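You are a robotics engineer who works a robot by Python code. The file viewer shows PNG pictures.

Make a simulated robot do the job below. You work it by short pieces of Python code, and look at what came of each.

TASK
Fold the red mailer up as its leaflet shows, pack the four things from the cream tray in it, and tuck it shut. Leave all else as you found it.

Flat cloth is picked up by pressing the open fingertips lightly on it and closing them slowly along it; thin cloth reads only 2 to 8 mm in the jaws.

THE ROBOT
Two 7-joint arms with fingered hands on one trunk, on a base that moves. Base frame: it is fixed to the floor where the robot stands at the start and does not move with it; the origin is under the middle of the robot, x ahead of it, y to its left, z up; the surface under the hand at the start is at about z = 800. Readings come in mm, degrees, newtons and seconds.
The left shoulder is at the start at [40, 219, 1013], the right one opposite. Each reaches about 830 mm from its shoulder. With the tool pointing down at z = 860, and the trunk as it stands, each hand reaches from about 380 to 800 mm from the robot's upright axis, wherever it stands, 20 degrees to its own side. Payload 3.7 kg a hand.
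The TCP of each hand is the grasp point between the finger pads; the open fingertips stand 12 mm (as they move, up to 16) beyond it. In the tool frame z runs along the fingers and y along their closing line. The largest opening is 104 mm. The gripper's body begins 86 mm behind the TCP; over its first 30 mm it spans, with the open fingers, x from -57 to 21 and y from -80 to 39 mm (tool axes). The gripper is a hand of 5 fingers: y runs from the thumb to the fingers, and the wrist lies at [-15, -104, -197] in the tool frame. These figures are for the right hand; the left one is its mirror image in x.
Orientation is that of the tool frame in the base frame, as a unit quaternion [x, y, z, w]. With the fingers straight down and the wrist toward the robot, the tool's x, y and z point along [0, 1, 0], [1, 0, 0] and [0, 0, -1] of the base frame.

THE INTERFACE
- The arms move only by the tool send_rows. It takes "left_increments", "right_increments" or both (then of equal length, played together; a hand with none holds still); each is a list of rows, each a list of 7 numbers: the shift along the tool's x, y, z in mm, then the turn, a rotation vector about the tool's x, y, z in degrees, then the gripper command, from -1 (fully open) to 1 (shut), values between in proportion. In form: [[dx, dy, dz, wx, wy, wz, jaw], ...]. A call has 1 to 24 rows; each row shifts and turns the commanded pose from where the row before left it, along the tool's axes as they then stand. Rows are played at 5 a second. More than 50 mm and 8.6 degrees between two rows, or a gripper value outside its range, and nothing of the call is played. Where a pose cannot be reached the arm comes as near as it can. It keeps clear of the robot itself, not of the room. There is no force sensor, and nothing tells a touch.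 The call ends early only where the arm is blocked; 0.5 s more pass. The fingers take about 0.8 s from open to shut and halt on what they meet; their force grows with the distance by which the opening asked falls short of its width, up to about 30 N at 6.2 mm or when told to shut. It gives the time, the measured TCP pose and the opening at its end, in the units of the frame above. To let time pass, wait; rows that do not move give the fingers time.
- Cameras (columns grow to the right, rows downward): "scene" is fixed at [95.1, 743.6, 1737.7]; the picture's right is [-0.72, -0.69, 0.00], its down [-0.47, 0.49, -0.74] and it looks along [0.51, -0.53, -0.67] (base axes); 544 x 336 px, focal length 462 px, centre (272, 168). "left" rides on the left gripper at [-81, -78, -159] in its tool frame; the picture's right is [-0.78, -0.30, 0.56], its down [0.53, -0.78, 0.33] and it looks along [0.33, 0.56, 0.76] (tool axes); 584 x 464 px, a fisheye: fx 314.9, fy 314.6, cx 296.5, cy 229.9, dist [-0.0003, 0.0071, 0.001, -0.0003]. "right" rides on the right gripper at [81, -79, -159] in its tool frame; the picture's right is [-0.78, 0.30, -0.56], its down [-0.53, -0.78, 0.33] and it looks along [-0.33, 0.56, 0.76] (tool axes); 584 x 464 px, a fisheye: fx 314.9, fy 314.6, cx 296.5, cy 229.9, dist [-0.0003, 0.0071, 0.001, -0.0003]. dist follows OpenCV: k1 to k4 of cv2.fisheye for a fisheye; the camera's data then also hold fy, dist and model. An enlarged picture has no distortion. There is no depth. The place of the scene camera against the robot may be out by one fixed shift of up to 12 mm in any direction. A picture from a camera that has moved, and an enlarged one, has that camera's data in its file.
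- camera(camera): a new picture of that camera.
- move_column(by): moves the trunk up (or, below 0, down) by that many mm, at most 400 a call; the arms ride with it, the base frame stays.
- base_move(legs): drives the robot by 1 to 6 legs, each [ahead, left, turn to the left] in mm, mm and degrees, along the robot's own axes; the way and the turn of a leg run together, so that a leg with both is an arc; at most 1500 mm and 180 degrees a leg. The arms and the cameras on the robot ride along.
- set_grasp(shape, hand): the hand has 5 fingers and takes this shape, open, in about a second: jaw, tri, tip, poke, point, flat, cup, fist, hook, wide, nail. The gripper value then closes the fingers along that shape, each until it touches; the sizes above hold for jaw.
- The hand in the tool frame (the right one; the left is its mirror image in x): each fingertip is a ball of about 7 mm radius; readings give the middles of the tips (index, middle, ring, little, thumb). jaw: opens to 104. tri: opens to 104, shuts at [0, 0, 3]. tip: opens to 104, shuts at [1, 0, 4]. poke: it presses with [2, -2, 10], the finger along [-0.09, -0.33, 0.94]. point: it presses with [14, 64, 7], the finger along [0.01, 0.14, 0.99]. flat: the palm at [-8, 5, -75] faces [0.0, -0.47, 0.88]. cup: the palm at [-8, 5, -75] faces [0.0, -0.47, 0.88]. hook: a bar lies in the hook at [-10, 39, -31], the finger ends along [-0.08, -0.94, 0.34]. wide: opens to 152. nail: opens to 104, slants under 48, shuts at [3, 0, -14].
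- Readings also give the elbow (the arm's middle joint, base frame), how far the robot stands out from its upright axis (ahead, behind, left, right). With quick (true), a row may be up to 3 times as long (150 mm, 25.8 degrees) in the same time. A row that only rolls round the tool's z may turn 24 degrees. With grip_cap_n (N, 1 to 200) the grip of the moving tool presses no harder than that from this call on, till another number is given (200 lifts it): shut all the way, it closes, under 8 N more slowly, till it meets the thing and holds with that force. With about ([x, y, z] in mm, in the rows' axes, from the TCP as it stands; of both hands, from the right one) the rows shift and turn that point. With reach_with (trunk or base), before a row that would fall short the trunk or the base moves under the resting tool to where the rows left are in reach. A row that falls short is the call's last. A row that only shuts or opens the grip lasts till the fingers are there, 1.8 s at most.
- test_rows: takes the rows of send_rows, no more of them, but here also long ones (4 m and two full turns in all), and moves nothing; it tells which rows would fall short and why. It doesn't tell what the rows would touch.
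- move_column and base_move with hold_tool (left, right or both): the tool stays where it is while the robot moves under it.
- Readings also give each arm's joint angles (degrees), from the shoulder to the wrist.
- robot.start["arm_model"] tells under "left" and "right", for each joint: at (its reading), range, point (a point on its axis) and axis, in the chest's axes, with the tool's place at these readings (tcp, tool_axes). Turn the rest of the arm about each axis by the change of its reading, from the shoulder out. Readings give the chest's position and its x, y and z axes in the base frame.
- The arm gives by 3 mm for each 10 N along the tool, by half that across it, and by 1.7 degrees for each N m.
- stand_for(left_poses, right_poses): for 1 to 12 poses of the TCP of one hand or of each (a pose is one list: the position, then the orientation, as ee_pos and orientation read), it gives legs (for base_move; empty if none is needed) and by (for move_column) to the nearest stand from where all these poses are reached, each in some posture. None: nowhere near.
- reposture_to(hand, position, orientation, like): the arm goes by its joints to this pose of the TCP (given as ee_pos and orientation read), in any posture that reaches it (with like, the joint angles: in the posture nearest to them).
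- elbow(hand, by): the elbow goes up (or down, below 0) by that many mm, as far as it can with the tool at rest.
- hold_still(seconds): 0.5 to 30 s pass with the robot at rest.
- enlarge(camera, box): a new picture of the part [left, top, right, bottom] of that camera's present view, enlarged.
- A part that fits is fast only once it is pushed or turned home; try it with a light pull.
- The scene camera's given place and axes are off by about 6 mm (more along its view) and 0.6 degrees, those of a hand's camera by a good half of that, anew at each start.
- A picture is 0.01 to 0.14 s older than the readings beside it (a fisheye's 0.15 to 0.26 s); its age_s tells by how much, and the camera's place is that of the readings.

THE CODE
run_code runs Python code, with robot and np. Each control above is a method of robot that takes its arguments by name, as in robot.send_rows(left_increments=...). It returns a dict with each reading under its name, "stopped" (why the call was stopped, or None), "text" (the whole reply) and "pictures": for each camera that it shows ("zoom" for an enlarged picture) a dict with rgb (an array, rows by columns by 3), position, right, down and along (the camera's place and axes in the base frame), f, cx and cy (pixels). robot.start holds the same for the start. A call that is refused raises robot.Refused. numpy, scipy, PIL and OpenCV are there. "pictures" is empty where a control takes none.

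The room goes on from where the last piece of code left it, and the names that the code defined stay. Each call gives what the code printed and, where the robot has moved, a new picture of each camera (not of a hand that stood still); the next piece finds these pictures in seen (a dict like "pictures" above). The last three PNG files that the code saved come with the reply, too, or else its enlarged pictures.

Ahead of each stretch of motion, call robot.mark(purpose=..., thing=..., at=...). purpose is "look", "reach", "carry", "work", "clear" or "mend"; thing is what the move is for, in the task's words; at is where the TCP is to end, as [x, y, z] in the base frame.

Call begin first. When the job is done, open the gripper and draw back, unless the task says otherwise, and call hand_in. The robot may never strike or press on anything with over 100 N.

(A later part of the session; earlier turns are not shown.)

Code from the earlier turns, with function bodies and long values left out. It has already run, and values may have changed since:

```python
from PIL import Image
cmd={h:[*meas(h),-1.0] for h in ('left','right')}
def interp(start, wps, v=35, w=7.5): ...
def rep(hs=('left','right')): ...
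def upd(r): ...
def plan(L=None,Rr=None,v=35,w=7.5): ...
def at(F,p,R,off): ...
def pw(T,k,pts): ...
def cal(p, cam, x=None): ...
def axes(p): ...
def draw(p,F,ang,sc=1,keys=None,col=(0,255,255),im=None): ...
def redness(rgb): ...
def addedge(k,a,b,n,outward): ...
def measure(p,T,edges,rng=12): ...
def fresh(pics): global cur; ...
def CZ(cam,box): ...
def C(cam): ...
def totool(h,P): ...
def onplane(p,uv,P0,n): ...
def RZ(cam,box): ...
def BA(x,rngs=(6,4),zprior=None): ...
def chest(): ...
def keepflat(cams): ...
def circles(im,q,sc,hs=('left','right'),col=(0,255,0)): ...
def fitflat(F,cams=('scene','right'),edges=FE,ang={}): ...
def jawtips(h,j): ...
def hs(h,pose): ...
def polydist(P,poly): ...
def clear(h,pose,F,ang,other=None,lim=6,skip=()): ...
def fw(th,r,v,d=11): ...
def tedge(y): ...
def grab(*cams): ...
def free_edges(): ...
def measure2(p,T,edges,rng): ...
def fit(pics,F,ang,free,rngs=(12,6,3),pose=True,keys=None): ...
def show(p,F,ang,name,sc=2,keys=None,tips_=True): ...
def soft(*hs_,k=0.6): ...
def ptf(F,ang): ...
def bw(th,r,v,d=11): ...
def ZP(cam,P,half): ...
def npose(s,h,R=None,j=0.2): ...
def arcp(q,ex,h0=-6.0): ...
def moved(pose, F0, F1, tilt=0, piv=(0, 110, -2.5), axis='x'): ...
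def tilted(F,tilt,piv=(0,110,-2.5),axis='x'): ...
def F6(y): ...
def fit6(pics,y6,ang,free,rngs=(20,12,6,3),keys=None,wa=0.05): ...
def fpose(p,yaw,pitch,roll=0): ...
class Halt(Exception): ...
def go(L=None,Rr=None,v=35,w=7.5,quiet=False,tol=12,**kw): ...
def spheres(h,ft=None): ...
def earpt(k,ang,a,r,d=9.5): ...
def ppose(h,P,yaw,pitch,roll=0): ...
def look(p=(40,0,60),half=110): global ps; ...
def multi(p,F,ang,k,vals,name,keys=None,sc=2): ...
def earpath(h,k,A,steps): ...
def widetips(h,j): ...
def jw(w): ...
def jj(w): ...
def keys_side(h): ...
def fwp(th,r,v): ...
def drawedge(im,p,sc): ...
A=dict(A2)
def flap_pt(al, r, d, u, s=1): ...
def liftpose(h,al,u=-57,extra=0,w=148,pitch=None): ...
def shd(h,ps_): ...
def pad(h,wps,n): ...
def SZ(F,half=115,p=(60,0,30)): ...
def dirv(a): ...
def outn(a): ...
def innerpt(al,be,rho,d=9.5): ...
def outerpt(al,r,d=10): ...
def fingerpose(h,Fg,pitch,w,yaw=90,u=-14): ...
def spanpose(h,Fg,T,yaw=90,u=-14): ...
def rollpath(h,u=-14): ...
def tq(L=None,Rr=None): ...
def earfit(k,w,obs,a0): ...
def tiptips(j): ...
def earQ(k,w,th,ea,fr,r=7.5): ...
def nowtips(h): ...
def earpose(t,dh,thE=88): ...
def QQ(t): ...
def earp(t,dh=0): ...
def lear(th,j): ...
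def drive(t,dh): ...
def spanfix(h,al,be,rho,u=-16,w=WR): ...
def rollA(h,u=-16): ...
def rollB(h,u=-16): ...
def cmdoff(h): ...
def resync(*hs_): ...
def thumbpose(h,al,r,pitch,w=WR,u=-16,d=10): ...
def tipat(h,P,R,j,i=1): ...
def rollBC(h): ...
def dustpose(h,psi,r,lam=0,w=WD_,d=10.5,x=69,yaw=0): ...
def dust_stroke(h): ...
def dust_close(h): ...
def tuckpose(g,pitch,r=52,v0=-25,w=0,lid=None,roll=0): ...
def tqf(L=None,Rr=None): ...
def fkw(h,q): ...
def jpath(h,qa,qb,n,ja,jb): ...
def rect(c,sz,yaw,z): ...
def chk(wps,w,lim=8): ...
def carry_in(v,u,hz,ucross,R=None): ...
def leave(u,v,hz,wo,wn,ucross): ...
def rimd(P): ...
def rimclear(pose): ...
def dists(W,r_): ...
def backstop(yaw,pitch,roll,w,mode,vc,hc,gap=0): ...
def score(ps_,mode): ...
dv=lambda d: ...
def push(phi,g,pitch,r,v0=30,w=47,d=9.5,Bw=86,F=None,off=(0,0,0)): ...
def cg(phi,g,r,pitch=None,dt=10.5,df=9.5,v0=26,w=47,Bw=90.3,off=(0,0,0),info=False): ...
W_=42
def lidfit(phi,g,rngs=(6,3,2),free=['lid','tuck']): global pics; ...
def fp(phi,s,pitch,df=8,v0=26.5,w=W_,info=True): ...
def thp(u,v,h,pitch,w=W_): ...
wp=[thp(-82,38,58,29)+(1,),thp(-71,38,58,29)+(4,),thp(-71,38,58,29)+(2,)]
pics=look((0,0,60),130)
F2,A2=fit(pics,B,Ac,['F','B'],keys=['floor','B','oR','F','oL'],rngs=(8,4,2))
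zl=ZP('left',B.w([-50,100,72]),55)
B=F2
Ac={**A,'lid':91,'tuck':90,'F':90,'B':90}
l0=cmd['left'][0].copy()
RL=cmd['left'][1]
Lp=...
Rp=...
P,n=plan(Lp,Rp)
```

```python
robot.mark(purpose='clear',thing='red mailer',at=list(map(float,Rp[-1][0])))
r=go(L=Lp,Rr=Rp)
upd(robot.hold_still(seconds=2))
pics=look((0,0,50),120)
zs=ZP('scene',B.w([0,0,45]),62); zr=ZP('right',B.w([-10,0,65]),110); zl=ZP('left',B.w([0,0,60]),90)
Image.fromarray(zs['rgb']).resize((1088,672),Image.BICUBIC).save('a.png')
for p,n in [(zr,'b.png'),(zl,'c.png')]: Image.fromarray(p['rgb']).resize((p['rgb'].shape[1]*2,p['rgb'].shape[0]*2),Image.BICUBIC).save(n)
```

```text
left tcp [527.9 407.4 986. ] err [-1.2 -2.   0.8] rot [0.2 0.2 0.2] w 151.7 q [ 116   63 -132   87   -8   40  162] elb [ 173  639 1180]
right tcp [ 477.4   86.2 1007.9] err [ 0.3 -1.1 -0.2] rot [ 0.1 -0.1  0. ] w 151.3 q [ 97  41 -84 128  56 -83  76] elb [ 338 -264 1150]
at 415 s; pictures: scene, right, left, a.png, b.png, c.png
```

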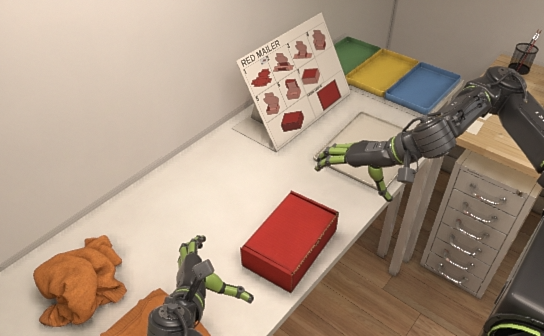

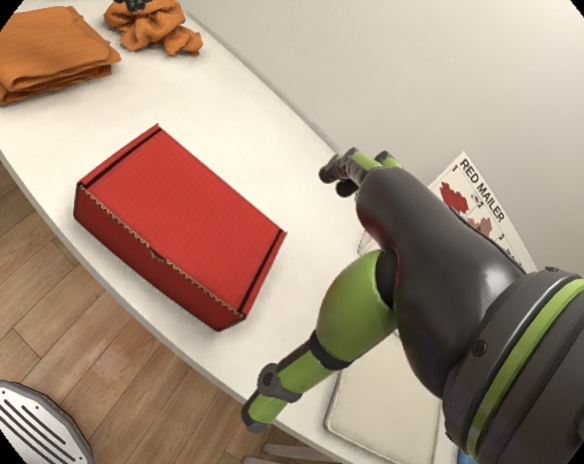

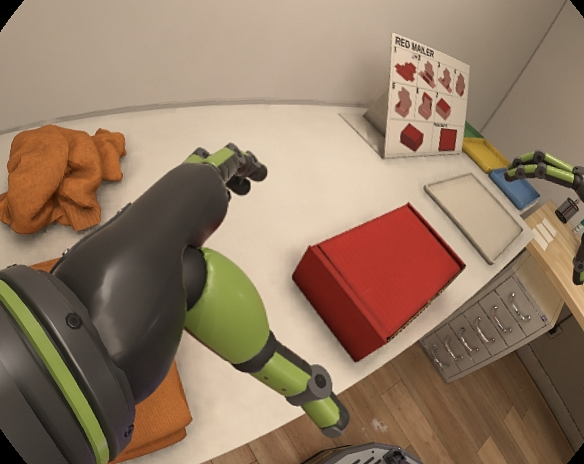

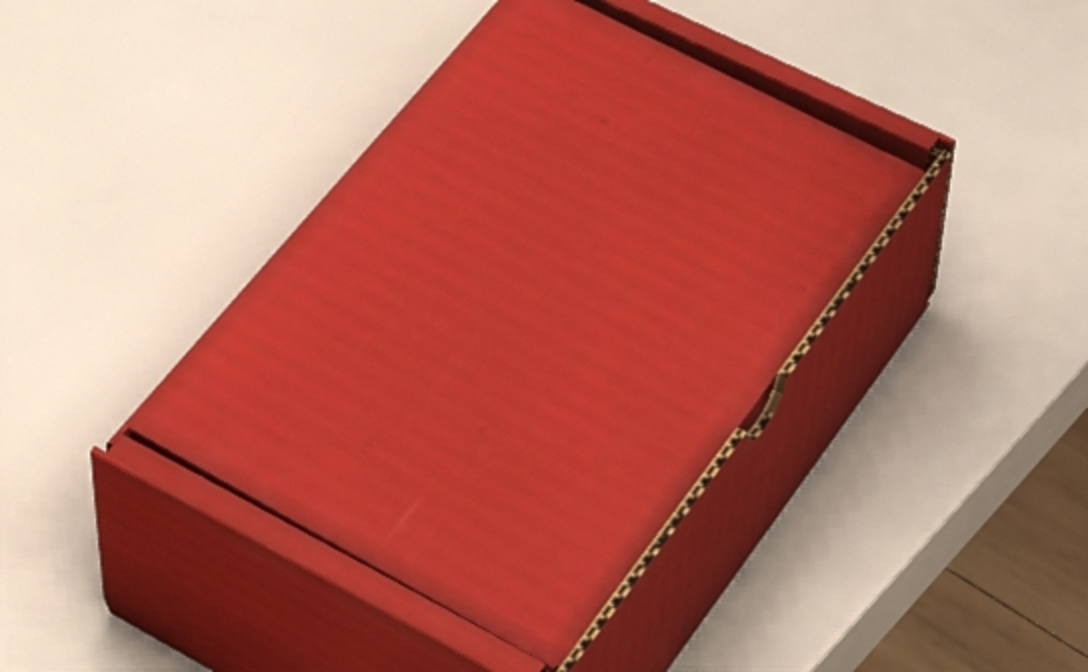

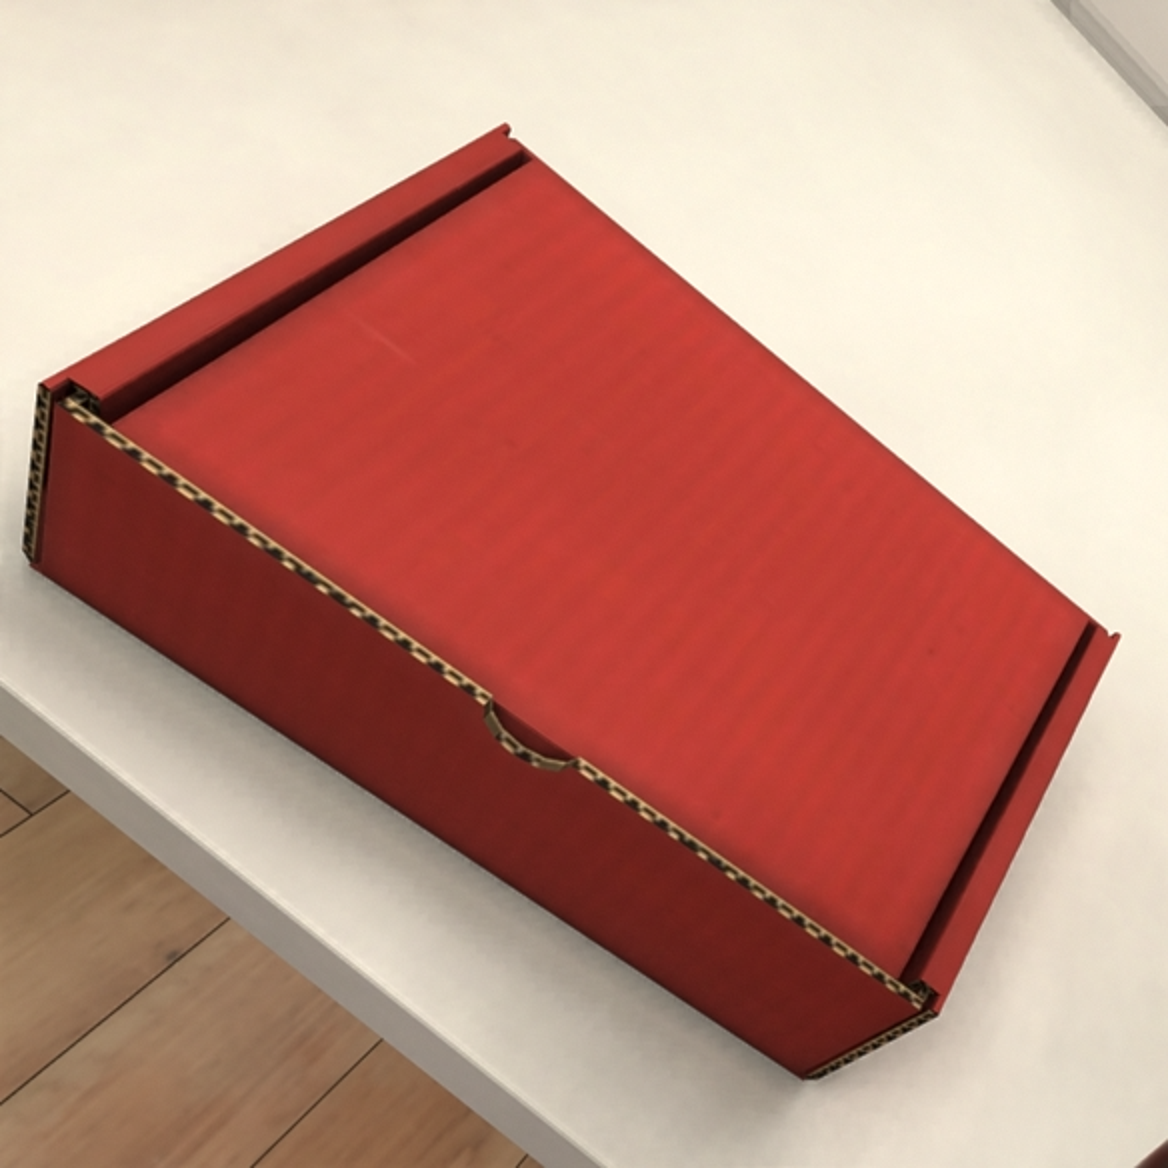

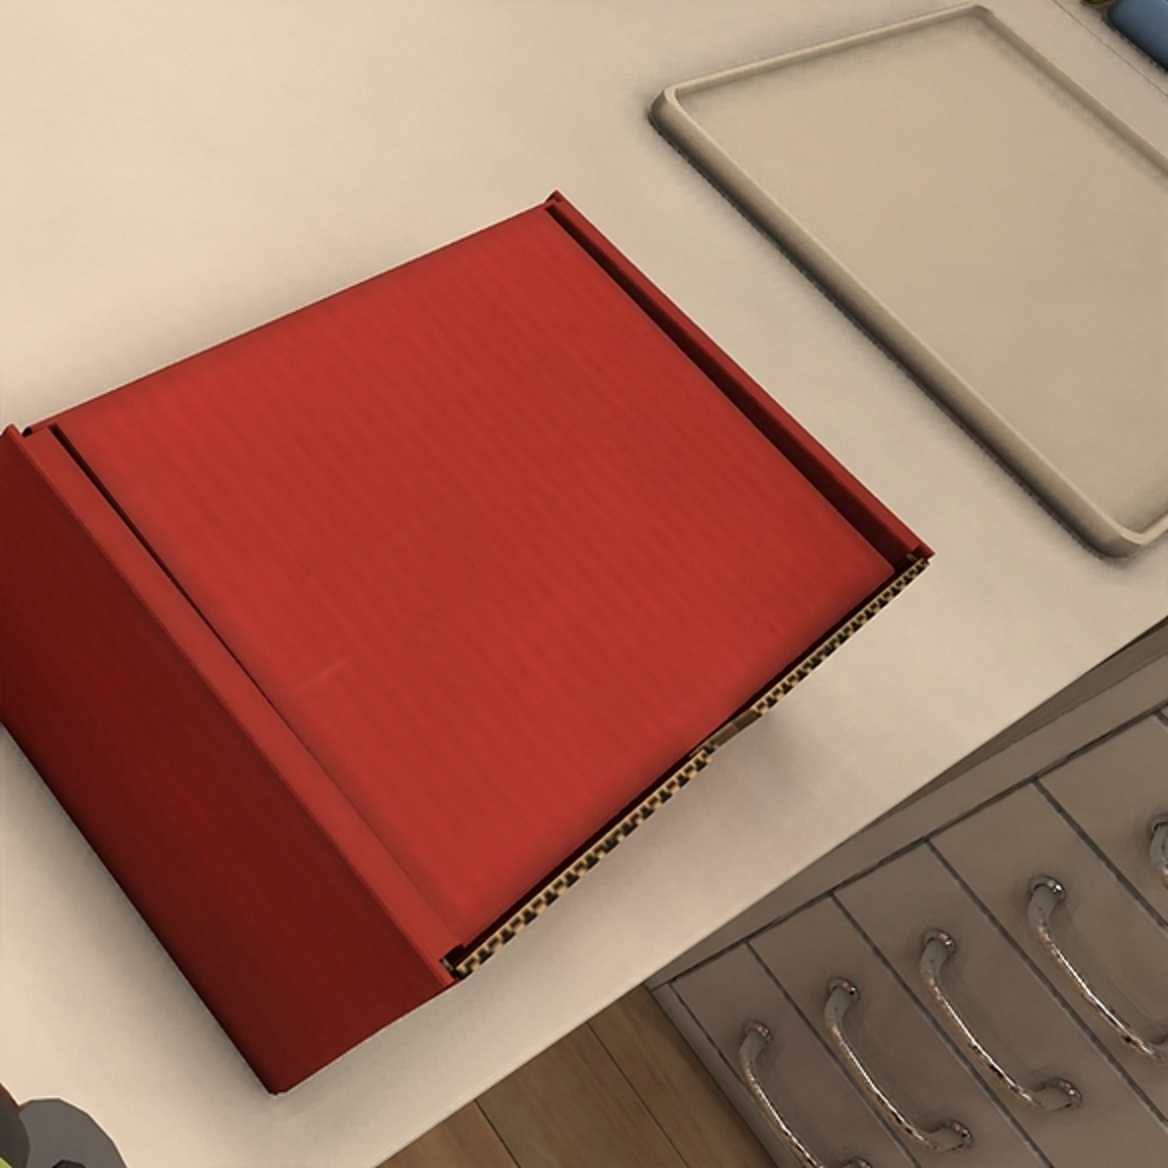

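```python
a=robot.start['pictures']['scene']['rgb']; b=robot.camera(camera='scene')['pictures']['scene']['rgb']
d=np.clip(np.abs(a.astype(int)-b.astype(int))*3,0,255).astype(np.uint8)
Image.fromarray(np.vstack([np.hstack([a,b]),np.hstack([d,(a//2+b//2)])])).resize((1632,1008),Image.BICUBIC).save('a.png')
```

```text
at 415 s; pictures: a.png
```

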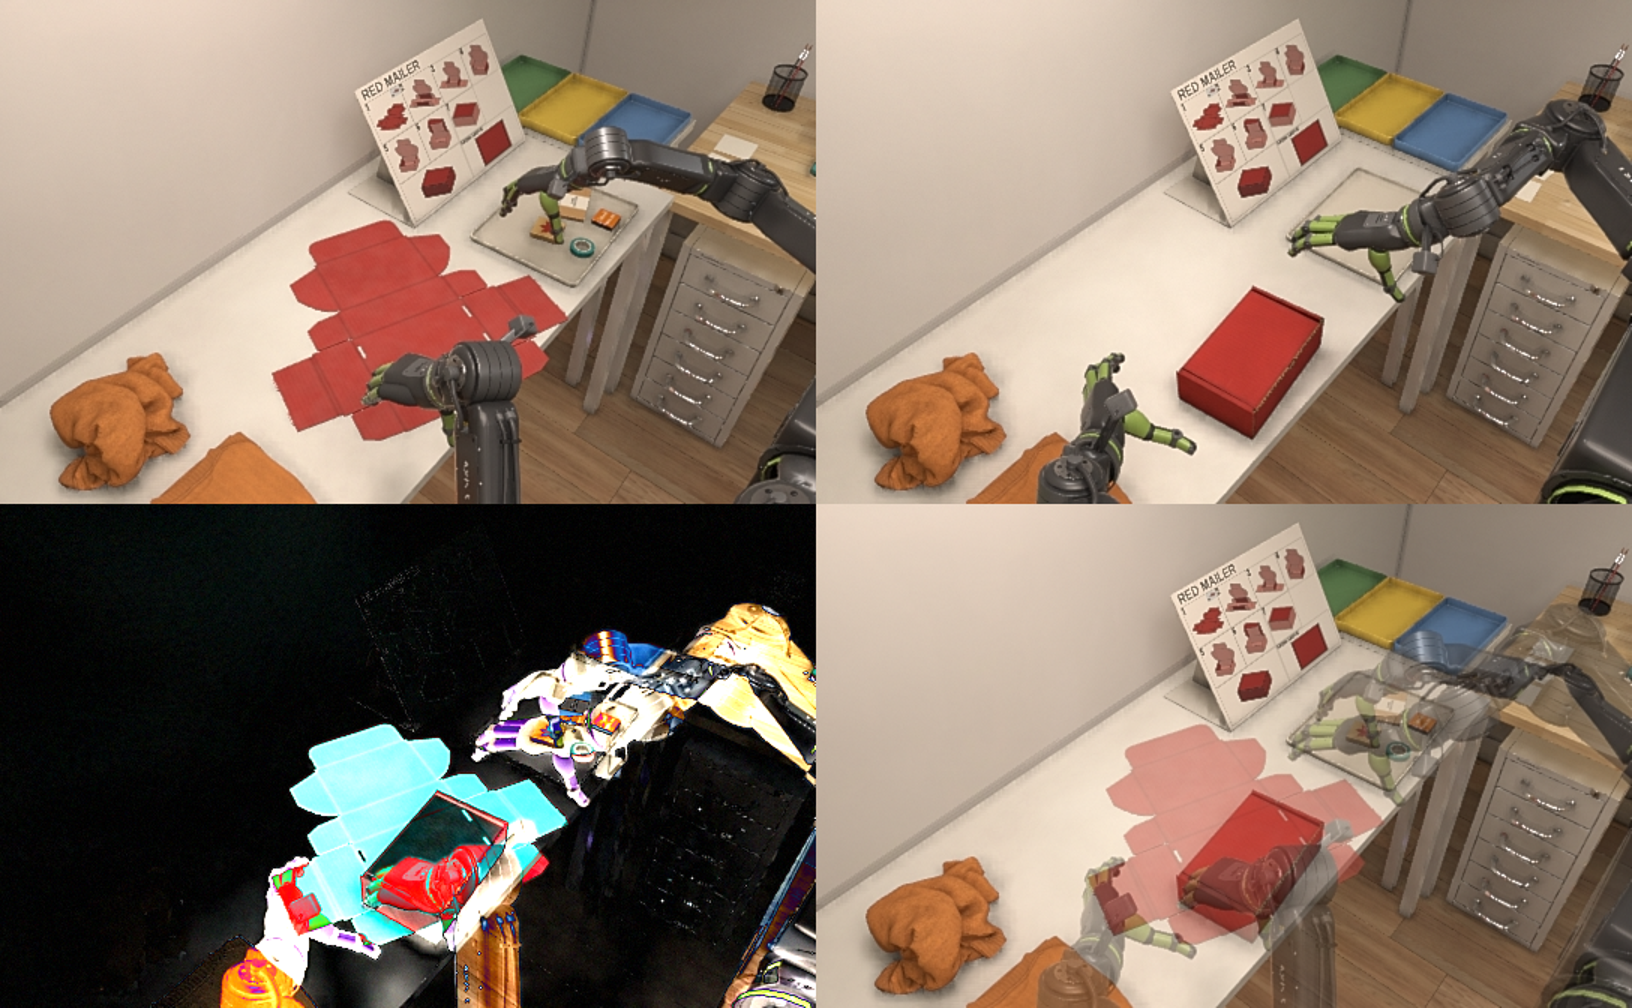

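Request:
hand_in()

```text
Handed in.
```

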